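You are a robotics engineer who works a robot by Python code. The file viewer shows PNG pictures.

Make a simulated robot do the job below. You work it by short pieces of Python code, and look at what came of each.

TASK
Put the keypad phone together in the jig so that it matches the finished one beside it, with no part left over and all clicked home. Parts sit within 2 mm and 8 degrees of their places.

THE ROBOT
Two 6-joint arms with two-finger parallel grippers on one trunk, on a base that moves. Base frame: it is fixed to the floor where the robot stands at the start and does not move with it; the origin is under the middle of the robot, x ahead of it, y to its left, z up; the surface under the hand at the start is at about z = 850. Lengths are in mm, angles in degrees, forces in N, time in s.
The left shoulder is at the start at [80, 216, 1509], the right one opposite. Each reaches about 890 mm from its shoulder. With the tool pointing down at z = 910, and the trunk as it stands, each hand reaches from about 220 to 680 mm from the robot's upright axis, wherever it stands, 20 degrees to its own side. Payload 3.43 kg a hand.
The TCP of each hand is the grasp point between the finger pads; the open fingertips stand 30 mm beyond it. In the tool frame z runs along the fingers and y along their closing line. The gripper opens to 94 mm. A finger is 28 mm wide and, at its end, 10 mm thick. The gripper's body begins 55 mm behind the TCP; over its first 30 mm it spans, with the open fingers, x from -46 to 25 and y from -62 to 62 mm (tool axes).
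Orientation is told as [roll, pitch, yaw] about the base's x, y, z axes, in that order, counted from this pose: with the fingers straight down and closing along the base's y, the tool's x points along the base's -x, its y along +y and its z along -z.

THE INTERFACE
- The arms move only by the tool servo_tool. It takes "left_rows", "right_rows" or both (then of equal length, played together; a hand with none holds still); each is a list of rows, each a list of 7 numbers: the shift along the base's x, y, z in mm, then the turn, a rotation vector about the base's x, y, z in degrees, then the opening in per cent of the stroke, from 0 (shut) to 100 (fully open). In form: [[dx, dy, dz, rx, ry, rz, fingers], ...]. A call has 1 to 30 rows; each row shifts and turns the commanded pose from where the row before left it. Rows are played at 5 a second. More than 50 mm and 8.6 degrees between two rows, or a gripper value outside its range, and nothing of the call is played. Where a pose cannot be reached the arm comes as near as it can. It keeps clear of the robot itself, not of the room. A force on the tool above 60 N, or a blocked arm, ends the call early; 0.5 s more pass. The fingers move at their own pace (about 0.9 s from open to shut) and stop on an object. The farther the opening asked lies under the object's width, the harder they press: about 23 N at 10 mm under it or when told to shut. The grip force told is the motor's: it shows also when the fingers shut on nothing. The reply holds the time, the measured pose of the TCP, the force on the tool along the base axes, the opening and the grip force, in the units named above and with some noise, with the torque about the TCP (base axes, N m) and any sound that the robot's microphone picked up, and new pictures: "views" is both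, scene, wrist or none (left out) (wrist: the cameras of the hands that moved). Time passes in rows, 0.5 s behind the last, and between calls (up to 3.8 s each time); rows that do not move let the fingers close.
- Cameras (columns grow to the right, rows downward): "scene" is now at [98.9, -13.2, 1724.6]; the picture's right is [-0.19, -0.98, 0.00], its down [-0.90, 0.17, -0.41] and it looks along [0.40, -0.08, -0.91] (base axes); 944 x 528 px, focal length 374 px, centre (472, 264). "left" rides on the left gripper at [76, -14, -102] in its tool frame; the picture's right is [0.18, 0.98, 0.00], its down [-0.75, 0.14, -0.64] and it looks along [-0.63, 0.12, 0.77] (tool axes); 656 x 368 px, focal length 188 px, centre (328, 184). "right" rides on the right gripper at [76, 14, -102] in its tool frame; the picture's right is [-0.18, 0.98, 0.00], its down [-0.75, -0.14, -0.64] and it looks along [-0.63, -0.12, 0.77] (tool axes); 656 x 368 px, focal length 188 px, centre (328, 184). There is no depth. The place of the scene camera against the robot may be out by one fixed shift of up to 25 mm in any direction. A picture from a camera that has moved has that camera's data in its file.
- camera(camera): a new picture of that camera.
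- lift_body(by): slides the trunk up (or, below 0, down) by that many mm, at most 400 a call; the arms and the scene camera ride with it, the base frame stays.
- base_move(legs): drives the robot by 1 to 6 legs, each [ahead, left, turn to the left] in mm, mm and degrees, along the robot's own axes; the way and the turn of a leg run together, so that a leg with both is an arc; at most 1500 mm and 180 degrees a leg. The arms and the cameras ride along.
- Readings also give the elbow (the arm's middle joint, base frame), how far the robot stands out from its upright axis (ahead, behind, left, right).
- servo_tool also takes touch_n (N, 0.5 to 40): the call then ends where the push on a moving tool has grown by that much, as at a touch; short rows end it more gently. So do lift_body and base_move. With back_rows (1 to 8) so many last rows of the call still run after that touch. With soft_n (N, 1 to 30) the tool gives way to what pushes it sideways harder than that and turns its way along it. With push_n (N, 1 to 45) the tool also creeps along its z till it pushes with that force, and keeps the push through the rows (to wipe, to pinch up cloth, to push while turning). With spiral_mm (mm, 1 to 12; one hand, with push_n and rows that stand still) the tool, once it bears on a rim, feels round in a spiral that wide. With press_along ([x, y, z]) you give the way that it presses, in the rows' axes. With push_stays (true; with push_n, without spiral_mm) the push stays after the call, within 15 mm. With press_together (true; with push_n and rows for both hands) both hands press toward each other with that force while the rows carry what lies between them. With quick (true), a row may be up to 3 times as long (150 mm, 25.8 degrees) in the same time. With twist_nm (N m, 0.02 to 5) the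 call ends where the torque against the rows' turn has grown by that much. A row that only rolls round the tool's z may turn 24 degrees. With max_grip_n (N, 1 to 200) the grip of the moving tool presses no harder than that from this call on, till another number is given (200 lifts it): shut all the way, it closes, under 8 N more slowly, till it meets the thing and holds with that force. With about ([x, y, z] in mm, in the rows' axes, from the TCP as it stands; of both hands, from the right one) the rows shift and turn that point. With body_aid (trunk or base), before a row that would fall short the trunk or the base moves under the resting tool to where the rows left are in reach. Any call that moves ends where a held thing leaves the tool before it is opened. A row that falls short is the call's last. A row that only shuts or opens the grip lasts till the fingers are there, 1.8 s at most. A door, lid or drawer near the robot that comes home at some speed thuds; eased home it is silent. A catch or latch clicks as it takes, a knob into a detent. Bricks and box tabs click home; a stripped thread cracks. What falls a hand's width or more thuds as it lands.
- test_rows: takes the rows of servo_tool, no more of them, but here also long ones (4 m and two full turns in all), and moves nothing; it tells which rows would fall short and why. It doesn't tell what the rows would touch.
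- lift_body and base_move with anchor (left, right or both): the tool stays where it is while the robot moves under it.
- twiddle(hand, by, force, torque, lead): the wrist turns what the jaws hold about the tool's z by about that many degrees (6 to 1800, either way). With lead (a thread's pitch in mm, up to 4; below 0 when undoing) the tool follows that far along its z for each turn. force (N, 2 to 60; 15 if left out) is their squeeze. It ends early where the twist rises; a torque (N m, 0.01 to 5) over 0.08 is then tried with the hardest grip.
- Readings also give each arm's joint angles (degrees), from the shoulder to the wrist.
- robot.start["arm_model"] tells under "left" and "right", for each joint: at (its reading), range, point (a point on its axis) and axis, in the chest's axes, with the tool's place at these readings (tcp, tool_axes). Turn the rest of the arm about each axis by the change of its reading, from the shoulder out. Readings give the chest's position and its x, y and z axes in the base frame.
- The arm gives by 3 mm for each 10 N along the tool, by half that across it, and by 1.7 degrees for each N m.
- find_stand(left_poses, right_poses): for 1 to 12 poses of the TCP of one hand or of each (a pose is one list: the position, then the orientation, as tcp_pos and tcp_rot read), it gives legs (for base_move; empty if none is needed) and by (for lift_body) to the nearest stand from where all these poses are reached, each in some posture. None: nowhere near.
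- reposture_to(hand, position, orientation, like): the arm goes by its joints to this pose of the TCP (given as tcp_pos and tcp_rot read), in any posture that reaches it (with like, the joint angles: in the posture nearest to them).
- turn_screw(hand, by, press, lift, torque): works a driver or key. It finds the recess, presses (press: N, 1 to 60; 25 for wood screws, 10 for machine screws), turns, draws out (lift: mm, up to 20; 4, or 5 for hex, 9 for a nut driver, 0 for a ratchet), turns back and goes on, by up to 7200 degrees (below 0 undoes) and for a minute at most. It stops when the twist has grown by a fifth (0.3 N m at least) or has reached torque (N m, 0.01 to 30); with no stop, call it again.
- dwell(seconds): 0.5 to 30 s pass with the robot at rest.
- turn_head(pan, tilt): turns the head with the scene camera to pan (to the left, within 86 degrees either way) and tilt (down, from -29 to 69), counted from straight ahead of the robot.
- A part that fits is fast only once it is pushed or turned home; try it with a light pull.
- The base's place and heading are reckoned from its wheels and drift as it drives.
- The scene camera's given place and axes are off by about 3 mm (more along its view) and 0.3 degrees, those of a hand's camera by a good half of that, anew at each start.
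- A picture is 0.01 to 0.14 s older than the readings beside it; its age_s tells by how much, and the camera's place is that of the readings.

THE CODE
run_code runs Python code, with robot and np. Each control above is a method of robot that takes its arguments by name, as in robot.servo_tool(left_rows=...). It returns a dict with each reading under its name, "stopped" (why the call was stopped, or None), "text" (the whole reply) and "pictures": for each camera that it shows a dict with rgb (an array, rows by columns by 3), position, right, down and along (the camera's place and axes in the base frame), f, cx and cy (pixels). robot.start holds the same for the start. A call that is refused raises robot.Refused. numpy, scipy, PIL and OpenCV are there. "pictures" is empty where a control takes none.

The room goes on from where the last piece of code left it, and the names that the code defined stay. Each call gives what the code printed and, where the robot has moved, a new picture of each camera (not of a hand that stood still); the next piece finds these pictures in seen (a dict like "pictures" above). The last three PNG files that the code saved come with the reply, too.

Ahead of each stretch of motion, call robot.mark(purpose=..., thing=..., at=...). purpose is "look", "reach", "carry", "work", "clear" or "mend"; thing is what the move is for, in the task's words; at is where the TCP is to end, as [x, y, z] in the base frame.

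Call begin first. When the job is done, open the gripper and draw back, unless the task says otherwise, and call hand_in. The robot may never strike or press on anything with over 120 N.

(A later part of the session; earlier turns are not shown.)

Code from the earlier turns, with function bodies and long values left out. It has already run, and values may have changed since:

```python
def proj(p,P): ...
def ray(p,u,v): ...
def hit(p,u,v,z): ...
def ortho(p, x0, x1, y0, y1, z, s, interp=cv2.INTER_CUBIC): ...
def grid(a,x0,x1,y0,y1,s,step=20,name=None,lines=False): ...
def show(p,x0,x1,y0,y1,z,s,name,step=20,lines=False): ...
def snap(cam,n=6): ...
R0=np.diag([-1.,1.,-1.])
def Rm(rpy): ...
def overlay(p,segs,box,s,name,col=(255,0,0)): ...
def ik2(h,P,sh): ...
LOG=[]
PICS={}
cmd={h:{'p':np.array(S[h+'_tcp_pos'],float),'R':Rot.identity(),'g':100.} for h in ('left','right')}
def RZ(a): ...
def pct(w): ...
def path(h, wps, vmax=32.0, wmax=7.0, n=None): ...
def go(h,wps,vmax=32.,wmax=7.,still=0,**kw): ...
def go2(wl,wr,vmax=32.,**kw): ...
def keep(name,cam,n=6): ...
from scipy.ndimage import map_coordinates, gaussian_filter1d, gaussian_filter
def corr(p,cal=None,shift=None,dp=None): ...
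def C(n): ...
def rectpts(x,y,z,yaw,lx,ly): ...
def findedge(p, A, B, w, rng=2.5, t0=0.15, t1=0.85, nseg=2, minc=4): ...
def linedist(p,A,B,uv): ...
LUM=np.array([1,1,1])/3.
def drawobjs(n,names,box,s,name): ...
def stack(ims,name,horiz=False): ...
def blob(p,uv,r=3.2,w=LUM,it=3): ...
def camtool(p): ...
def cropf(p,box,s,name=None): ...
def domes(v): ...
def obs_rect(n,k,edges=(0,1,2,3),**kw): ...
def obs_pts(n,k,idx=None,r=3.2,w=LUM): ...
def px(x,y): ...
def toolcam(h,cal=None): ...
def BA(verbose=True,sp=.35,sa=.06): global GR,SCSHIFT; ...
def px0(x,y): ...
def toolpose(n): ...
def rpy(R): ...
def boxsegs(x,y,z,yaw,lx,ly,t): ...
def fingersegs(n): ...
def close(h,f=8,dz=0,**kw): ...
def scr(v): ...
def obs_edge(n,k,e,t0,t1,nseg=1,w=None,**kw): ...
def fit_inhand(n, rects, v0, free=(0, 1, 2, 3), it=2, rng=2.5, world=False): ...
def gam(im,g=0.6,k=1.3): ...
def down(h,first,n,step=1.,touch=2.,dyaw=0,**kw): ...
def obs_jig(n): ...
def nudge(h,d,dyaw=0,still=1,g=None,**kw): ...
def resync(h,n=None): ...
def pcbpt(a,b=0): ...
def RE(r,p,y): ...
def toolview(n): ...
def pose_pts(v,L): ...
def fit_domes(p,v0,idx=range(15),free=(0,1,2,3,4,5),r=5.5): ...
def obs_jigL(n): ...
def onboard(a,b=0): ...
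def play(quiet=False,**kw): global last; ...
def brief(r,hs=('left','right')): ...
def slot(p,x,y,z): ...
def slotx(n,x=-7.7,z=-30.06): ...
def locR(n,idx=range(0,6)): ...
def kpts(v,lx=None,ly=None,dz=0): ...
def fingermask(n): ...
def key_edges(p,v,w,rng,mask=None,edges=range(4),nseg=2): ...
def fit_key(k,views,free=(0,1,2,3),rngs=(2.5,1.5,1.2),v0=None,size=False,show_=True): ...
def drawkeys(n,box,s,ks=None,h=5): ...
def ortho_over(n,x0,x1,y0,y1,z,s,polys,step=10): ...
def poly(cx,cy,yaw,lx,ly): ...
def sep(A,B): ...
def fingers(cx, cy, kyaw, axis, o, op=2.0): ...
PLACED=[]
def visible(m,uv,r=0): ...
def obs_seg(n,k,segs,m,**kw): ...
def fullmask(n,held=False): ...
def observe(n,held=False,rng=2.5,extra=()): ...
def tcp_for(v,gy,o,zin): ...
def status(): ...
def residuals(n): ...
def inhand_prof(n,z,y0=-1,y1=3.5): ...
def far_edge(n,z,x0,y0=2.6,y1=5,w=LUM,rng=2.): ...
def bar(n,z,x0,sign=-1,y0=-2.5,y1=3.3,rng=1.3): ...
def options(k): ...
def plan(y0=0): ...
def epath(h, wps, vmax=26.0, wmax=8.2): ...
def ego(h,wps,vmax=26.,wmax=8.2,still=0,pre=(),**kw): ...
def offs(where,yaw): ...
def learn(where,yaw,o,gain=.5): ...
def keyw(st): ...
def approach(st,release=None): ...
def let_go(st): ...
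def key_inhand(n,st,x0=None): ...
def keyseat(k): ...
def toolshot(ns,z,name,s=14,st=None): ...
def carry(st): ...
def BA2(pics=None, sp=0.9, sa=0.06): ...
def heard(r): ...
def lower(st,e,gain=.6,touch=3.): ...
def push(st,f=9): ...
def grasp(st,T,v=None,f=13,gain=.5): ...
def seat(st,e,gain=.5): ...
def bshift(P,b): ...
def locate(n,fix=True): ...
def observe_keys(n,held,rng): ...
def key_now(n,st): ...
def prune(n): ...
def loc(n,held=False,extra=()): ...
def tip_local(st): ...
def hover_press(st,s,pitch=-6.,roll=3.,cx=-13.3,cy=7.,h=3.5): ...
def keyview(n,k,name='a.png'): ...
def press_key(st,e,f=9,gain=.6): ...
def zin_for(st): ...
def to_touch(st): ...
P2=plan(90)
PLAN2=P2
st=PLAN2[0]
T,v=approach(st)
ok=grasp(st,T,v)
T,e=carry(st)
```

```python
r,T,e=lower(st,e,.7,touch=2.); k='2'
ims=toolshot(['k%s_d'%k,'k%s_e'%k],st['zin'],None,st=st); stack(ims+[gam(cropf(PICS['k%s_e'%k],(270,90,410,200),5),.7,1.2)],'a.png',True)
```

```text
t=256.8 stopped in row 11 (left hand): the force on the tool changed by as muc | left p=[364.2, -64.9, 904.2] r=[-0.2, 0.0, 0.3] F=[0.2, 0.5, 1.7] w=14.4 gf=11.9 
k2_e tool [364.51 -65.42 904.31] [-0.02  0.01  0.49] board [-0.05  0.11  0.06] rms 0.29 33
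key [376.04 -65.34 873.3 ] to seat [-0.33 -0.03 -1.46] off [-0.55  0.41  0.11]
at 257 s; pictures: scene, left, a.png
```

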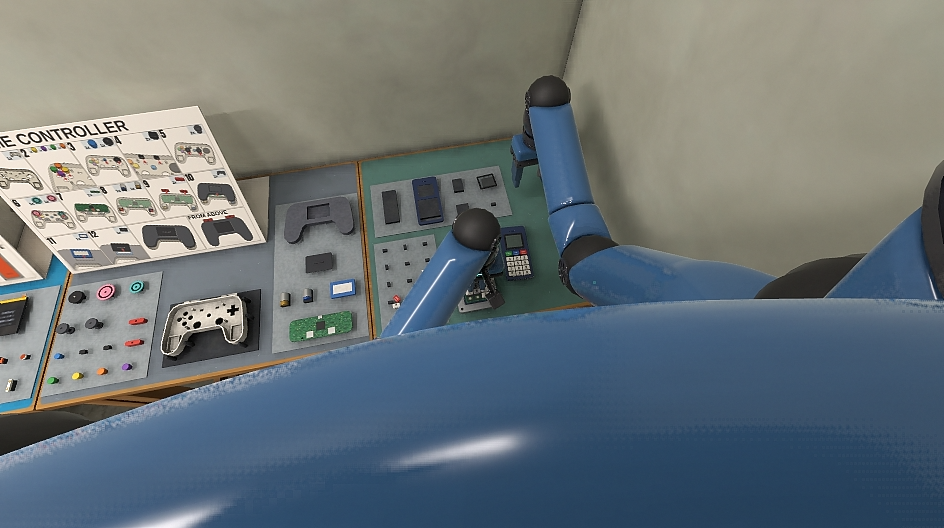

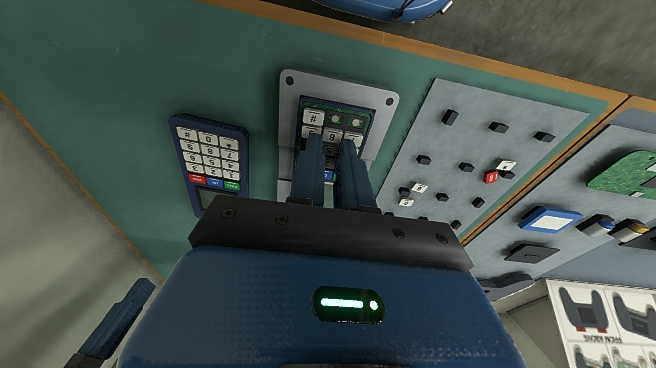

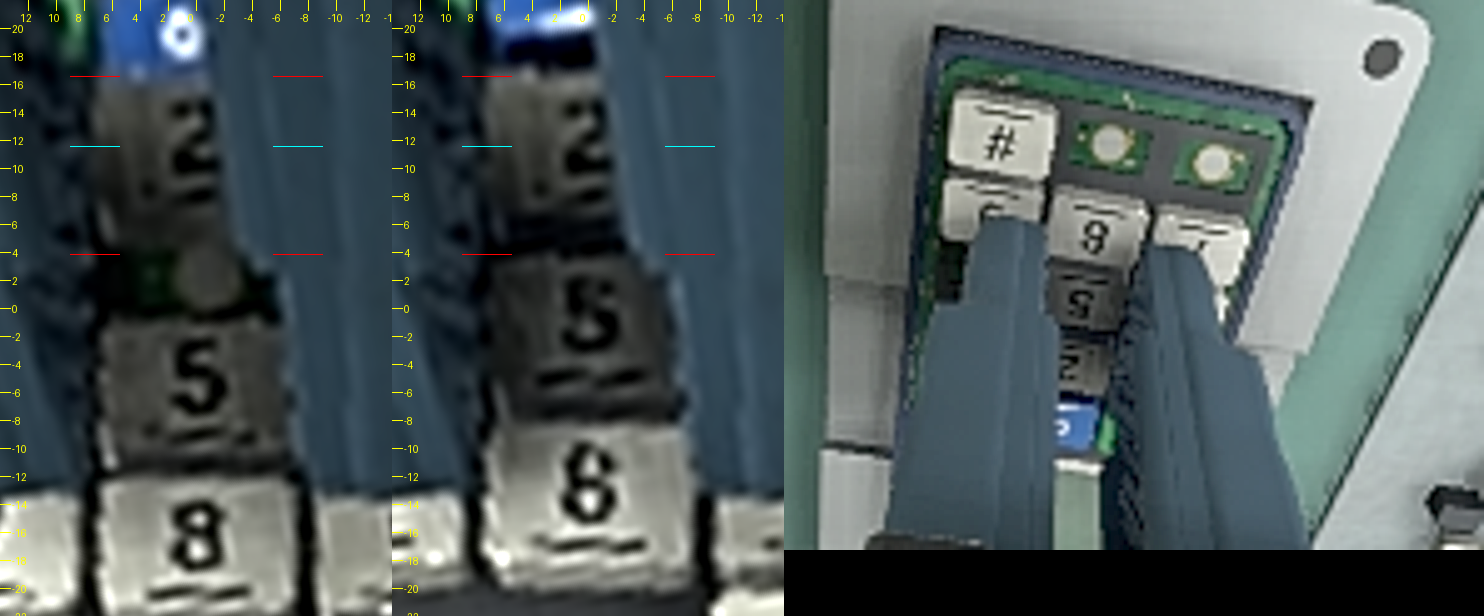

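```python
e=hover_press(st,-1,6,1,cx=13.3,cy=5.5,h=2.5)
if np.abs(e[:2]).max()<2 and -6.5<e[2]<-2: ok,e=press_key(st,e)
```

```text
t=258.9  | left p=[366.6, -51.1, 909.0] r=[1.0, 6.0, 0.4] F=[0.0, 0.1, 1.1] w=18.2 gf=0.0 
k2_g tool [366.24 -51.33 909.45] [1.12 5.9  0.56] board [-0.09  0.07  0.02] rms 0.78 37
tip to key [-0.59  0.   -3.93] off [-0.34  0.45 -0.14]
t=261.8 stopped in row 12 (left hand): the force on the tool changed by as muc | left p=[366.3, -50.7, 905.2] r=[1.0, 5.9, 0.4] F=[0.2, 0.4, 1.8] w=18.2 gf=0.0 
k2_h tool [365.77 -51.47 905.42] [1.11 5.73 0.53] board [-0.05  0.03 -0.01] rms 0.32 34
snap False tip to key [-0.18  0.12  0.06]
at 262 s; pictures: scene, left, a.png
```

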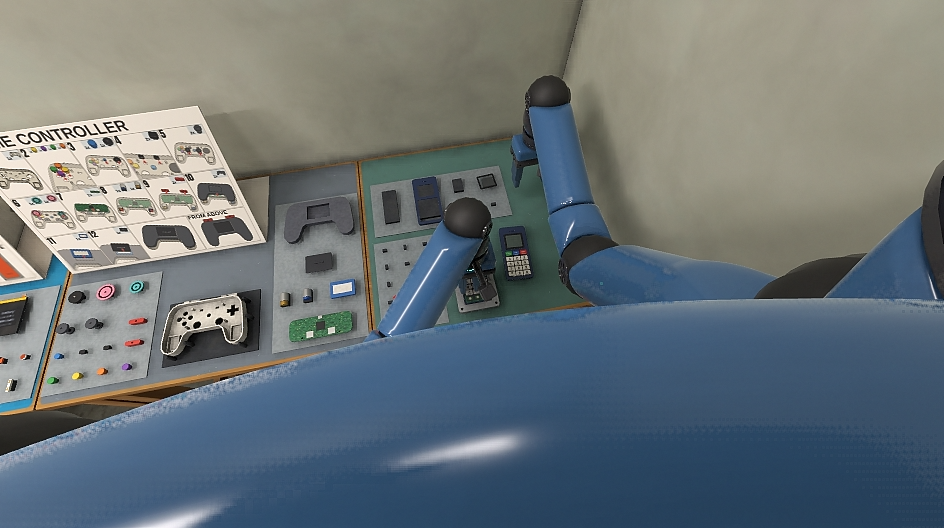

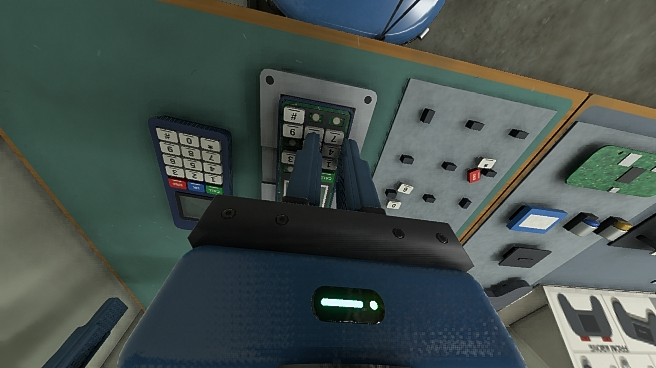

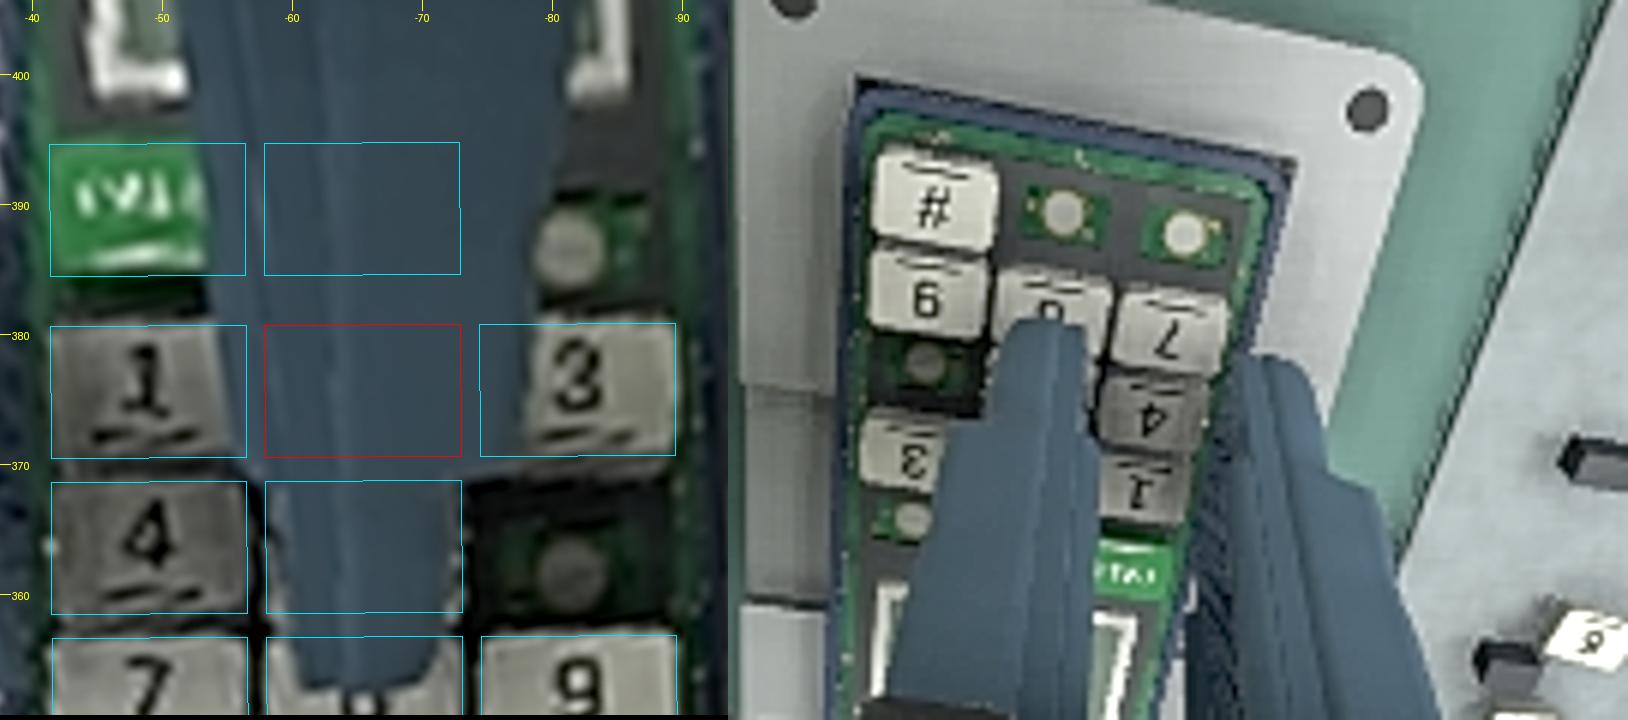

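```python
for kw,r in LOG[-4:]: print(r['stopped'] is not None, heard(r), [l for l in r['text'].split('\n') if 'heard' in l.lower()])
if not any(heard(r) for kw,r in LOG[-4:]):
    g=cmd['left']['g']; r=play(left_rows=[[0,0,-.9,0,0,0,g]]*10,touch_n=14); print(heard(r))
    if heard(r): PLACED.append('2')
```

```text
False False []
True False []
False False []
True False []
t=264.0 stopped in row 9 (left hand): the force on the tool changed by as much | left p=[366.3, -50.3, 905.1] r=[0.7, 5.6, 0.4] F=[0.4, 0.4, 4.3] w=18.2 gf=0.0 HEARD: SNAP
True
at 264 s; pictures: scene
```

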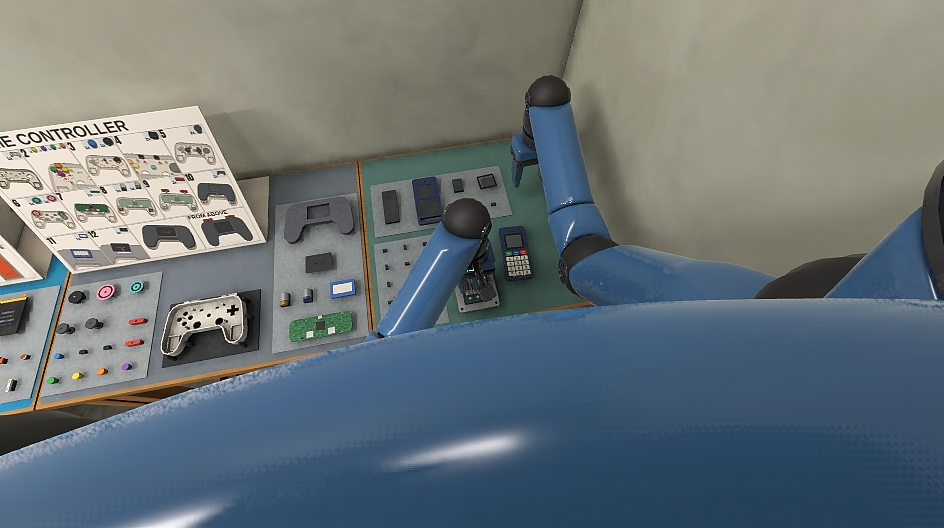

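```python
def press_key(st,e,f=14,gain=.6):
    k=st['k']; g=cmd['left']['g']; zc=-e[2]
    rows=[[e[0]*gain,e[1]*gain,-max(zc-2.5,0)*.6,0,0,0,g],[0,0,-max(zc-2.5,0)*.4,0,0,0,g]]+[[0,0,-1.,0,0,0,g]]*12
    r=play(left_rows=rows,touch_n=f); ok=heard(r)
    if ok and k not in PLACED: PLACED.append(k)
    n='k%s_h'%k; keep(n,'left'); T,R=loc(n,extra=(k,)); P=T+R@R0@tip_local(st); e=bshift(keyseat(k)[:3],PICS[n]['bs'])-P
    print('snap',ok,'tip to key',e.round(2)); return ok,e
st=PLAN2[1]; T,v=approach(st)
```

```text
t=266.5  | left p=[347.8, 107.6, 899.6] r=[-0.3, 0.1, 2.1] F=[0.1, 0.4, 0.8] w=24.2 gf=0.1 
k*_a tool [347.05 107.95 898.37] [-0.22 -0.05  2.34] board [0.24 0.06 0.02] rms 0.26 24
off [-1.    0.77 -1.09]
* [356.88 108.56 857.4    3.35   0.     0.  ] [] n 8 med 0.09
   was [357.   108.7  857.4    2.42   0.     0.  ]
at 267 s; pictures: scene, left, a.png
```

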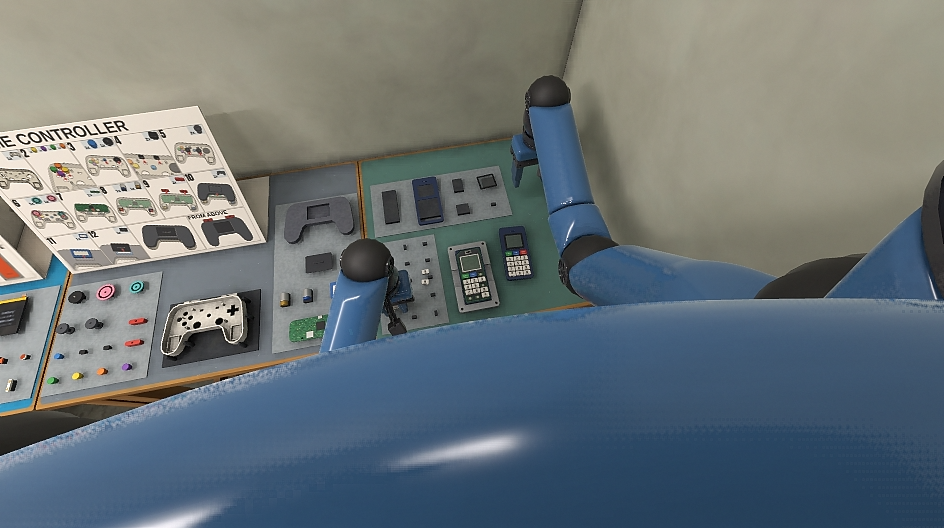

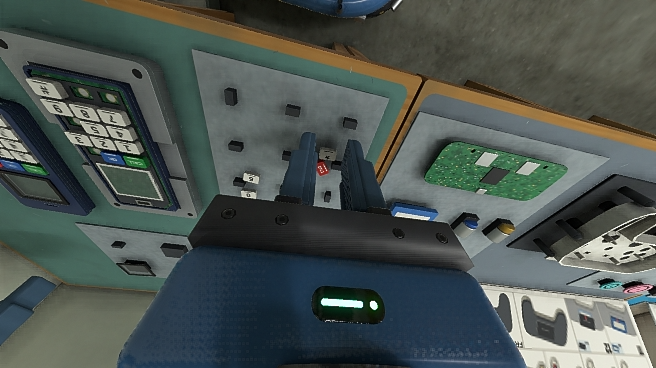

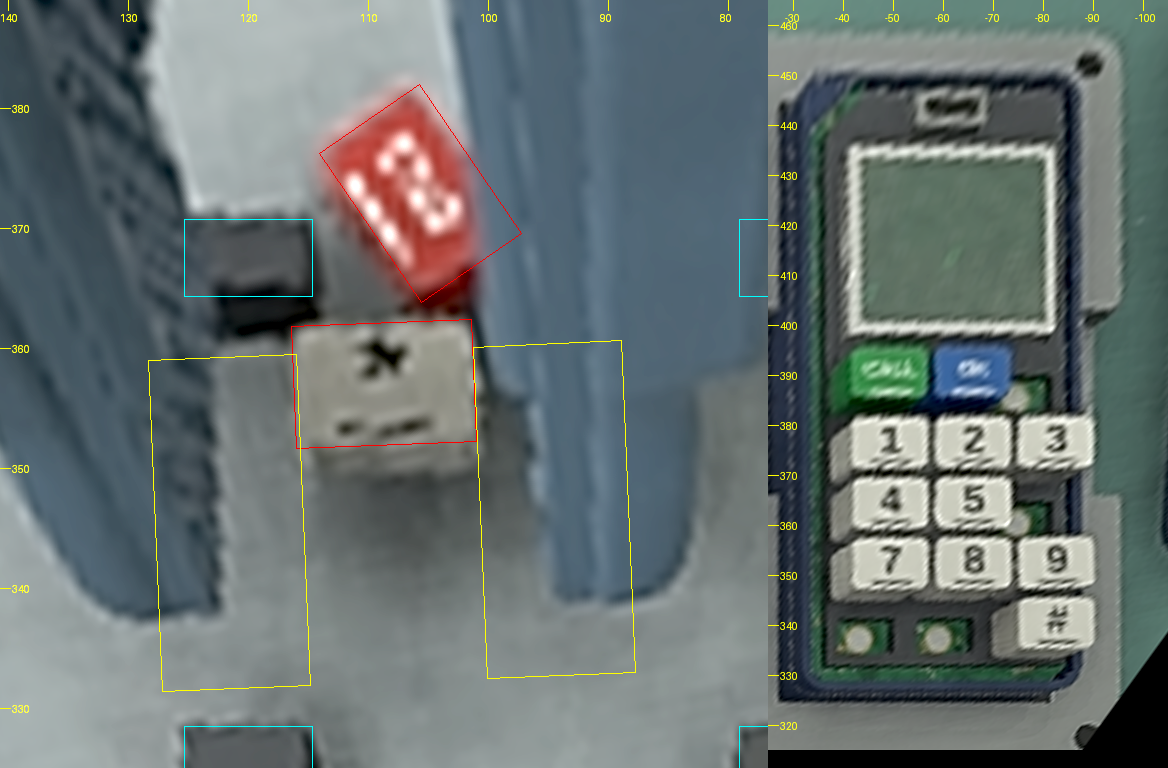

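```python
st['gy']=2.8
ok=grasp(st,T,v,f=16); print(ok,st)
```

```text
t=268.3  | left p=[347.7, 107.5, 887.1] r=[-0.2, 0.0, 2.7] F=[-1.4, 0.3, 0.3] w=18.8 gf=0.0 
k*_b tool [347.42 107.99 886.98] [-0.23  0.05  2.81] board [0.16 0.12 0.04] rms 0.33 24
want [346.93 108.12 887.2 ] off [-0.53  0.81 -0.89]
t=269.7  | left p=[348.1, 107.5, 887.0] r=[-0.2, 0.0, 2.7] F=[-0.2, -0.1, 0.1] w=14.3 gf=12.7 
k*_c tool [347.78 108.   886.81] [-0.22  0.09  2.81] board [0.1  0.11 0.03] rms 0.3 23
in hand by world [  9.21   0.28 -29.39] by edge 9.76 w 14.3
True {'k': '*', 'gy': 2.8, 'py': 0, 'o': -10.0, 'axis': 0, 'dy': 0, 'clr': 2.7, 'drop': False, 'zin': -29.393375142608832, 'xin': 9.484359757818392}
at 270 s; pictures: scene, left, b.png
```

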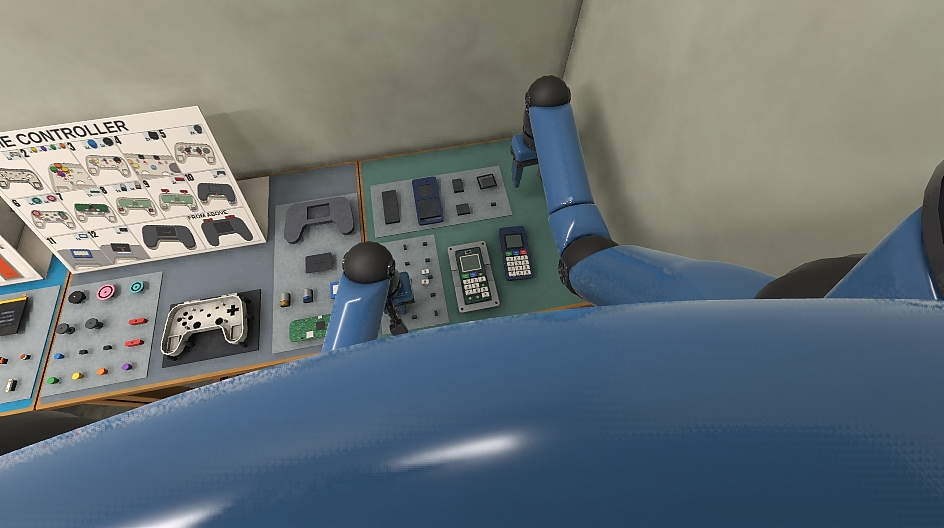

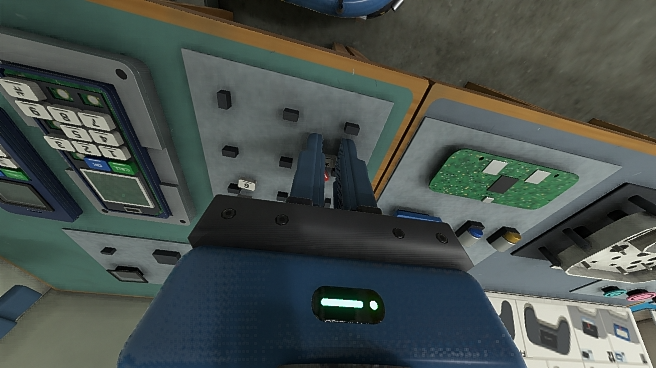

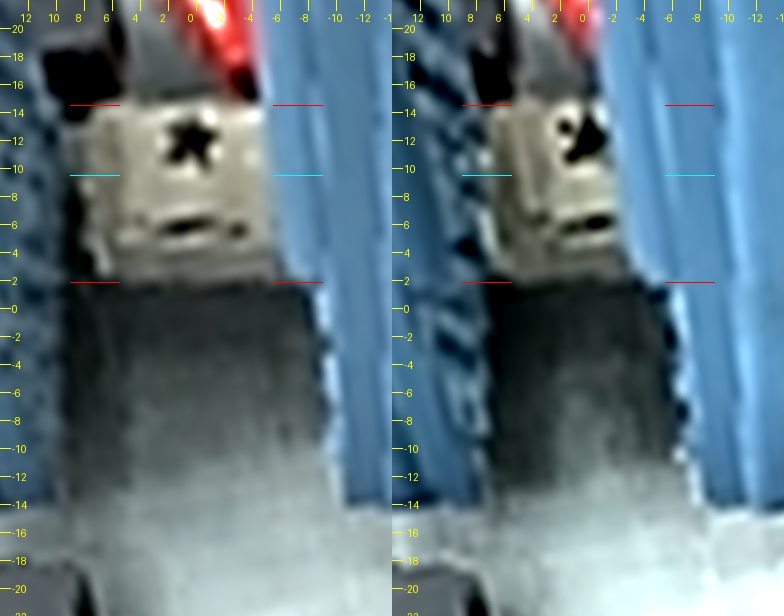

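```python
st['xin']=9.65
T,e=carry(st)
def push(st,f=12):
    g=cmd['left']['g']; robot.mark(purpose='work',thing='key '+st['k'],at=list(cmd['left']['p']))
    r=play(left_rows=[[0,0,-.9,0,0,0,g]]*7,touch_n=f)
    if heard(r): PLACED.append(st['k'])
    return r
if np.abs(e[:2]).max()<1.5 and -10<e[2]<-5: ok=seat(st,e,.65); print(ok)
```

```text
t=272.4  | left p=[330.1, -49.7, 908.4] r=[-0.3, 0.0, 0.5] F=[0.2, 0.1, -0.3] w=14.3 gf=13.1 
k*_d tool [329.48 -49.31 908.5 ] [-0.2  -0.06  0.56] board [-0.    0.08  0.02] rms 0.23 20
key [339.17 -49.32 879.12] to seat [ 0.51  0.25 -7.28] off [-1.4   0.45 -1.13]
t=275.6 stopped in row 13 (left hand): the force on the tool changed by as muc | left p=[331.3, -48.8, 900.8] r=[-0.2, 0.0, 0.5] F=[-0.1, -0.2, 1.1] w=14.3 gf=13.2 
k*_e tool [330.8  -48.71 901.17] [-0.21 -0.05  0.51] board [-0.    0.04  0.  ] rms 0.35 20
key [340.48 -48.73 871.78] to seat [-0.79 -0.36  0.06] off [-0.41  0.89  0.37]
t=277.2  | left p=[330.5, -49.3, 899.1] r=[-0.3, -0.3, 0.5] F=[-0.7, 1.9, 10.9] w=14.1 gf=13.5 HEARD: SNAP
True
at 277 s; pictures: scene, left, a.png
```

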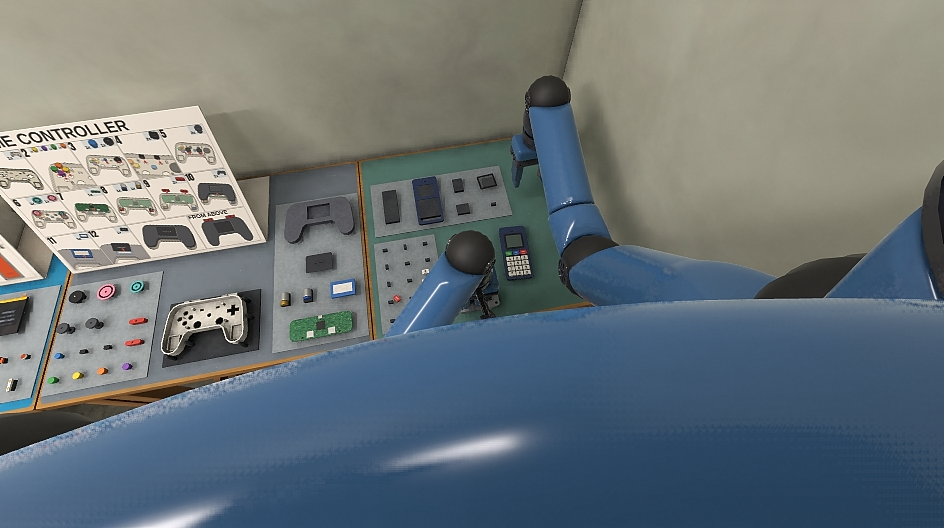

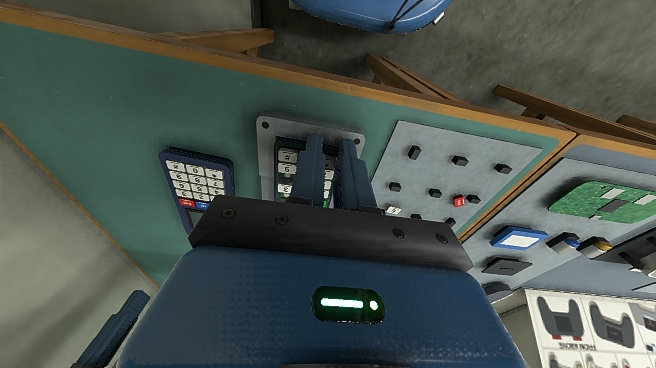

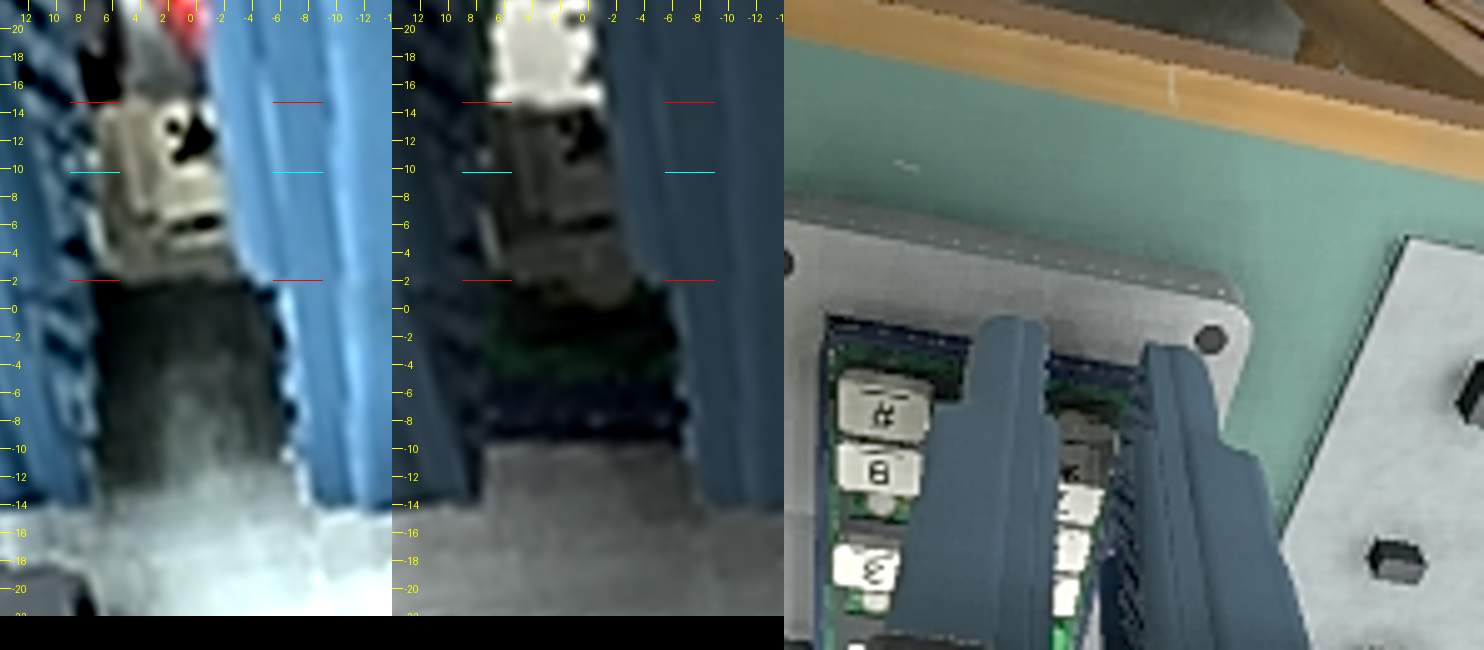

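```python
print(cmd['left']['p'])
robot.mark(purpose='clear',thing='key *',at=list(cmd['left']['p']+[0,0,14]))
r=play(left_rows=[[0,0,3.6,0,0,0,cmd['left']['g']],[0,0,.5,0,0,0,pct(18.6)]])
st=PLAN2[2]; T,v=approach(st)
```

```text
[331.21421743 -49.59804692 894.5       ]
t=278.4  | left p=[330.3, -49.2, 899.3] r=[-0.2, 0.0, 0.2] F=[0.4, -0.1, 1.3] w=18.9 gf=0.4 
t=280.7  | left p=[428.0, 37.0, 900.9] r=[0.0, 0.1, 1.7] F=[-0.8, -0.4, 0.9] w=24.3 gf=0.0 
k0_a tool [428.29  36.1  900.99] [0.06 0.13 1.8 ] board [0.22 0.03 0.2 ] rms 0.84 41
off [-0.58  0.45  0.42]
0 [423.06  36.4  857.4    1.69   0.     0.  ] [] n 7 med 0.02
   was [423.09  36.46 857.4    1.55   0.     0.  ]
at 281 s; pictures: scene, left, a.png
```

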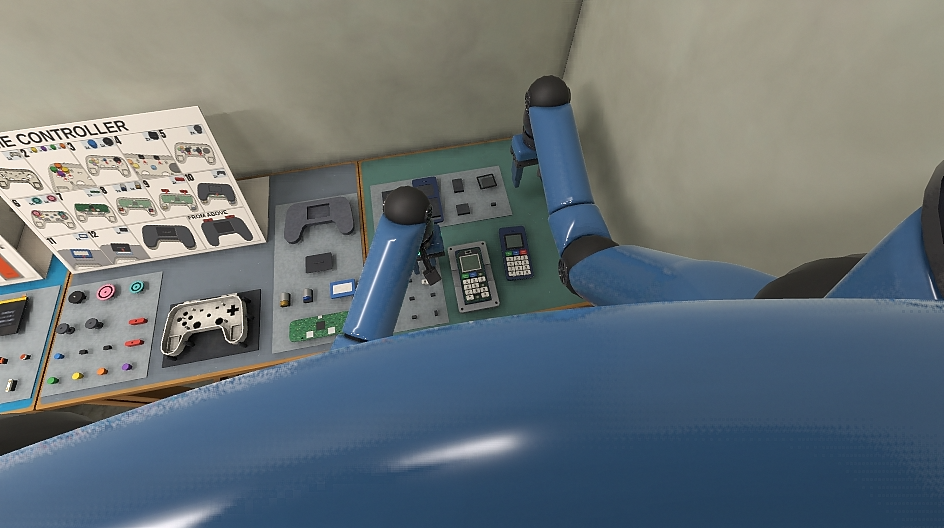

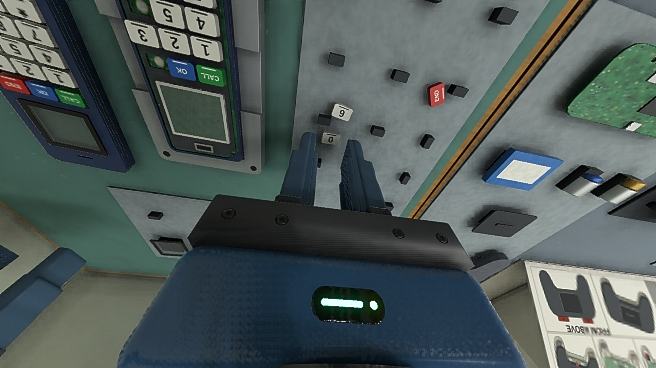

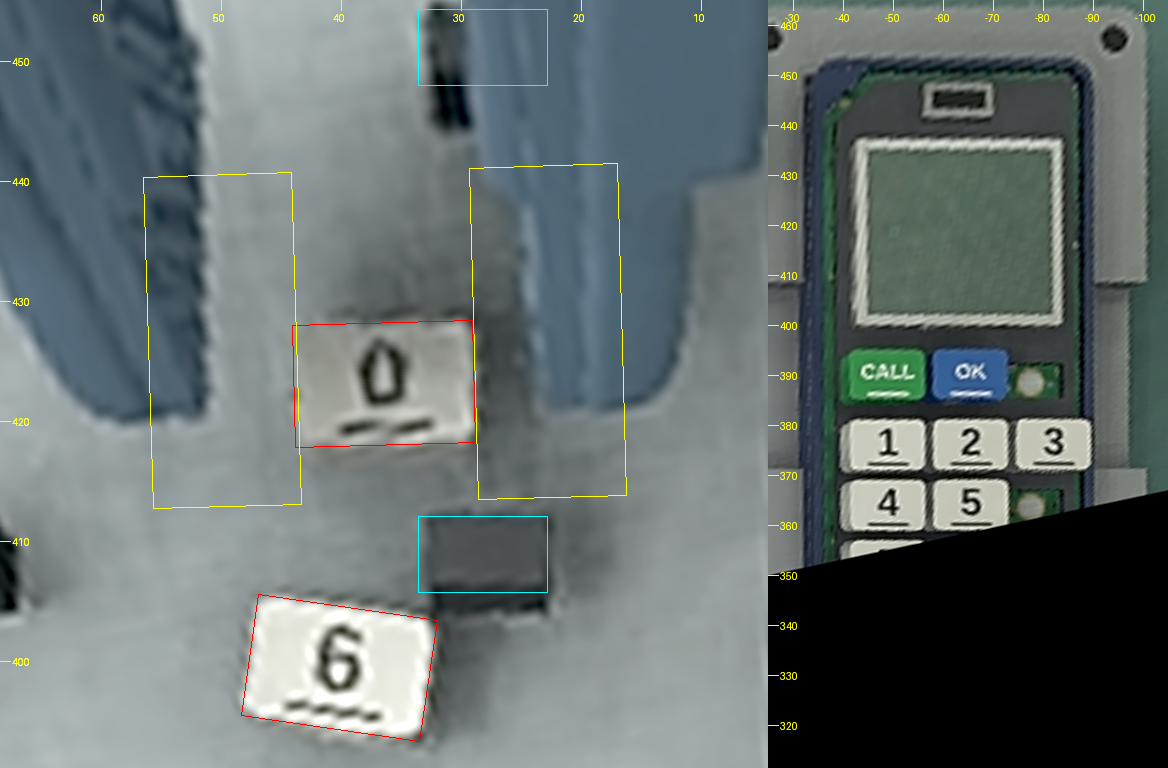

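```python
st['o']=5.8
ok=grasp(st,T,v); print(ok,st)
```

```text
t=282.5  | left p=[429.0, 36.8, 888.8] r=[0.0, 0.1, 1.7] F=[-0.5, 0.8, 0.2] w=18.9 gf=0.0 
k0_b tool [428.6   36.47 888.22] [0.07 0.12 1.8 ] board [0.14 0.01 0.2 ] rms 1.03 39
want [428.87  36.58 888.  ] off [-0.95  0.59  0.14]
t=283.9  | left p=[428.9, 36.9, 888.9] r=[0.0, 0.1, 1.7] F=[0.3, 0.2, 0.5] w=14.2 gf=12.9 
k0_c tool [428.46  36.59 888.31] [0.08 0.14 1.8 ] board [0.16 0.02 0.2 ] rms 1.03 40
in hand by world [ -5.32  -0.04 -30.93] by edge -5.24 w 14.2
True {'k': '0', 'gy': 1.6, 'py': 0, 'o': 5.8, 'axis': 0, 'dy': 0, 'clr': 2.8, 'drop': True, 'zin': -30.925691497728884, 'xin': -5.279177906405716}
at 284 s; pictures: scene, left, b.png
```

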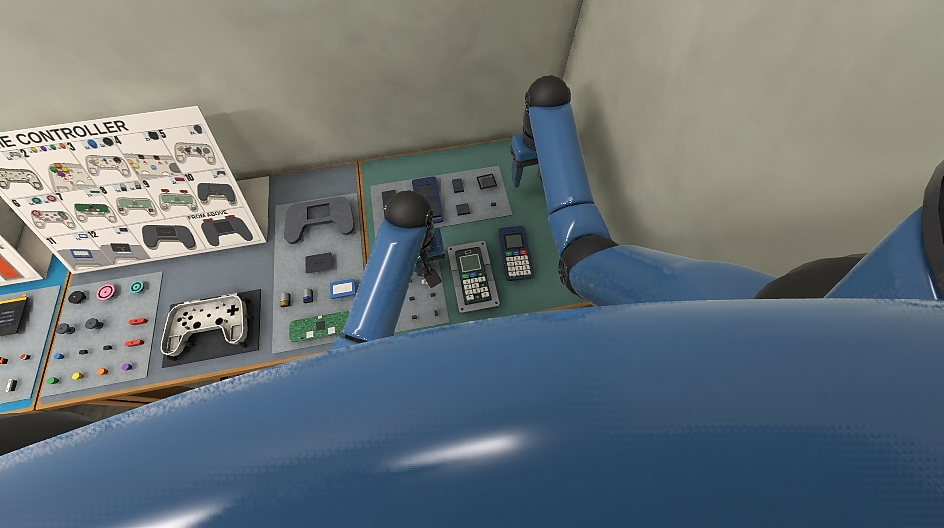

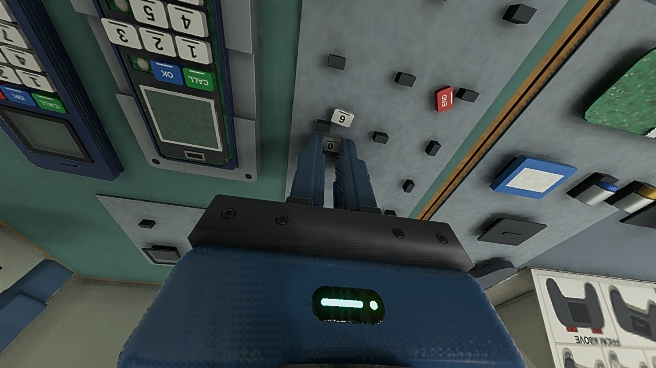

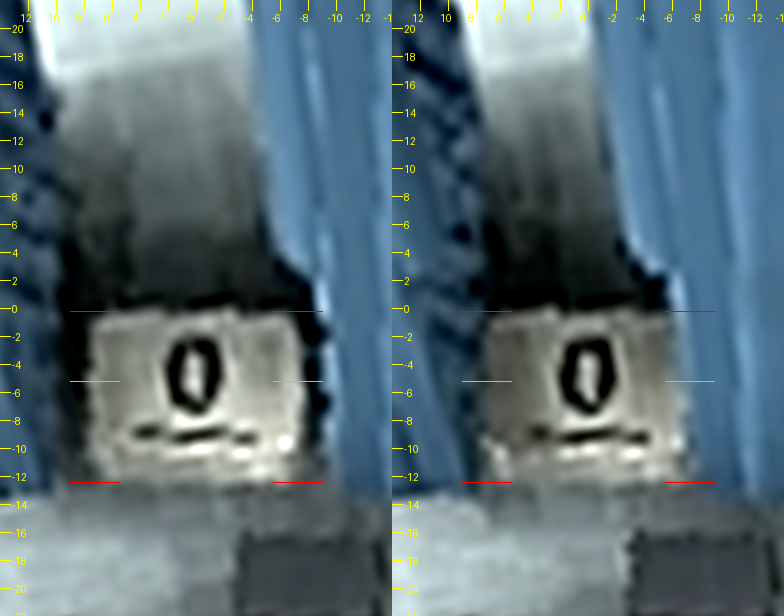

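```python
T,e=to_touch(st)
```

```text
t=286.4  | left p=[345.7, -64.6, 910.2] r=[-0.1, 0.0, 0.3] F=[-0.2, 0.6, 0.1] w=14.2 gf=13.1 
k0_d tool [344.74 -65.49 911.06] [-0.1  -0.02  0.31] board [0. 0. 0.] rms 0.13 22
key [339.47 -65.58 880.13] to seat [ 0.29 -0.06 -8.29] off [-0.89  0.88 -0.11]
t=288.8 stopped in row 10 (left hand): the force on the tool changed by as muc | left p=[346.1, -65.1, 904.5] r=[-0.1, 0.0, 0.3] F=[-0.6, -0.2, 0.7] w=14.2 gf=12.8 
k0_e tool [345.04 -65.7  904.33] [-0.11 -0.    0.3 ] board [0. 0. 0.] rms 0.3 21
key [339.77 -65.79 873.4 ] to seat [-0.    0.15 -1.56] off [-0.78  0.71 -0.17]
at 289 s; pictures: scene, left, a.png
```

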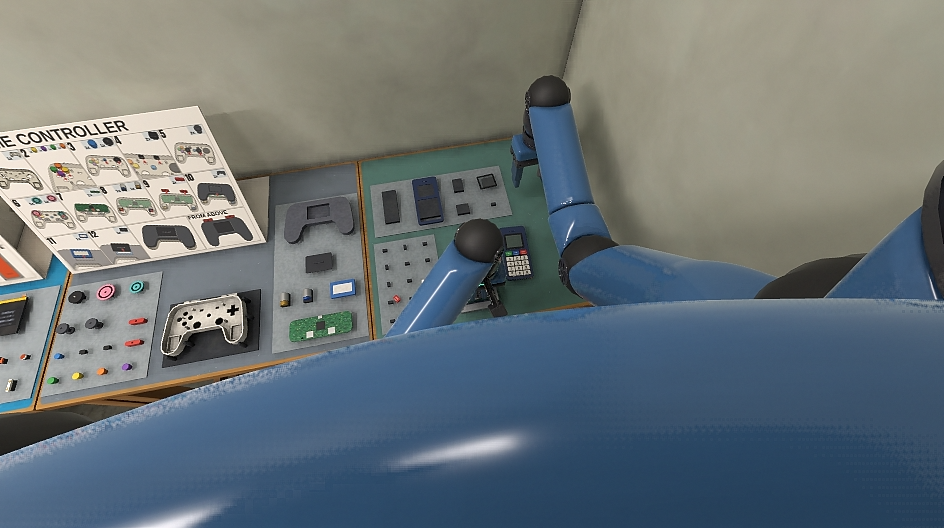

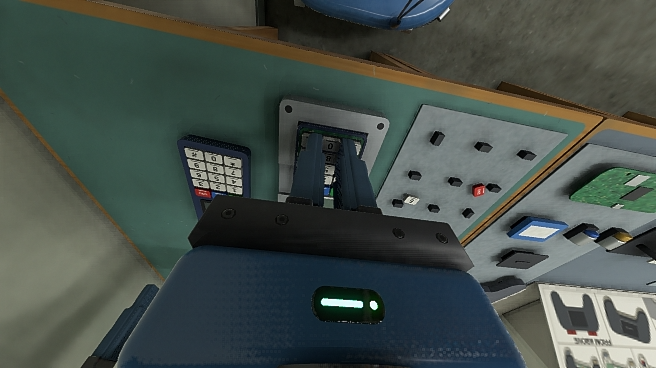

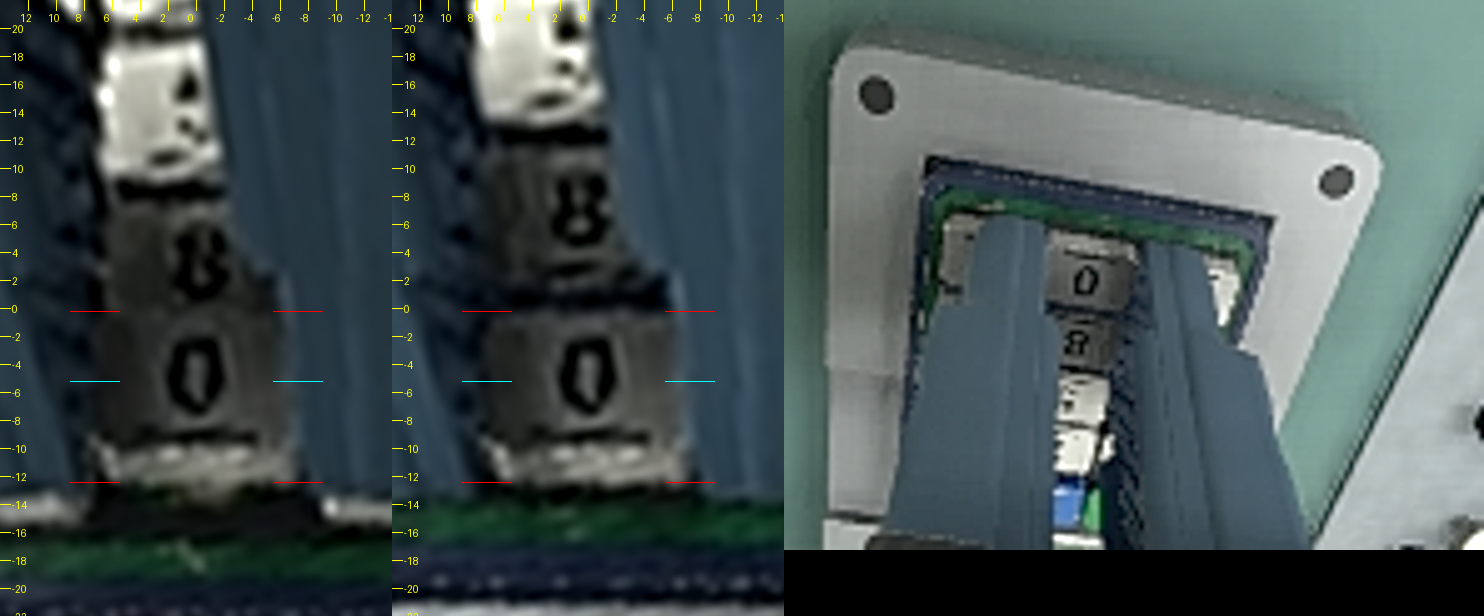

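```python
n='k0_e'; keyview(n,'0')
z=keyseat('8')[2]; 
a=(ortho(C(n),330,385,-63.5,-60.5,z,10)@LUM).mean(1); xs=385-(np.arange(len(a))+.5)/10
g=gaussian_filter1d(a,3,order=1)
from scipy.signal import find_peaks
for s in (1,-1):
    pk,_=find_peaks(s*g,height=.8); print(s,[(round(xs[i],2),round(g[i],1)) for i in pk])
print([ (k,keyseat(k)[:2].round(2)) for k in ('0','8','5','2')])
gam(show(C(n),318,372,-100,-30,867.6,14,None,5),.7,1.2).save('b.png')
gam(show(C('k2_h'),318,372,-100,-30,867.6,14,None,5),.7,1.2).save('c.png')
```

```text
1 [(np.float64(381.55), np.float64(11.8)), (np.float64(377.95), np.float64(1.6)), (np.float64(374.65), np.float64(1.1)), (np.float64(369.45), np.float64(9.7)), (np.float64(365.25), np.float64(0.8)), (np.float64(362.65), np.float64(2.0)), (np.float64(360.35), np.float64(4.1)), (np.float64(357.65), np.float64(3.0)), (np.float64(345.75), np.float64(2.7)), (np.float64(335.75), np.float64(3.2)), (np.float64(331.55), np.float64(1.7))]
-1 [(np.float64(384.55), np.float64(-2.1)), (np.float64(379.75), np.float64(-3.7)), (np.float64(376.15), np.float64(-0.9)), (np.float64(373.45), np.float64(-1.9)), (np.float64(371.35), np.float64(-9.8)), (np.float64(367.85), np.float64(-3.3)), (np.float64(363.95), np.float64(-2.4)), (np.float64(361.45), np.float64(-6.6)), (np.float64(359.15), np.float64(-7.7)), (np.float64(355.85), np.float64(-0.8)), (np.float64(349.25), np.float64(-1.2)), (np.float64(347.15), np.float64(-1.5)), (np.float64(337.35), np.float64(-1.5)), (np.float64(333.15), np.float64(-3.8))]
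[('0', array([339.76, -65.64])), ('8', array([351.76, -65.58])), ('5', array([363.76, -65.52])), ('2', array([375.76, -65.46]))]
at 289 s; pictures: a.png, b.png, c.png
```

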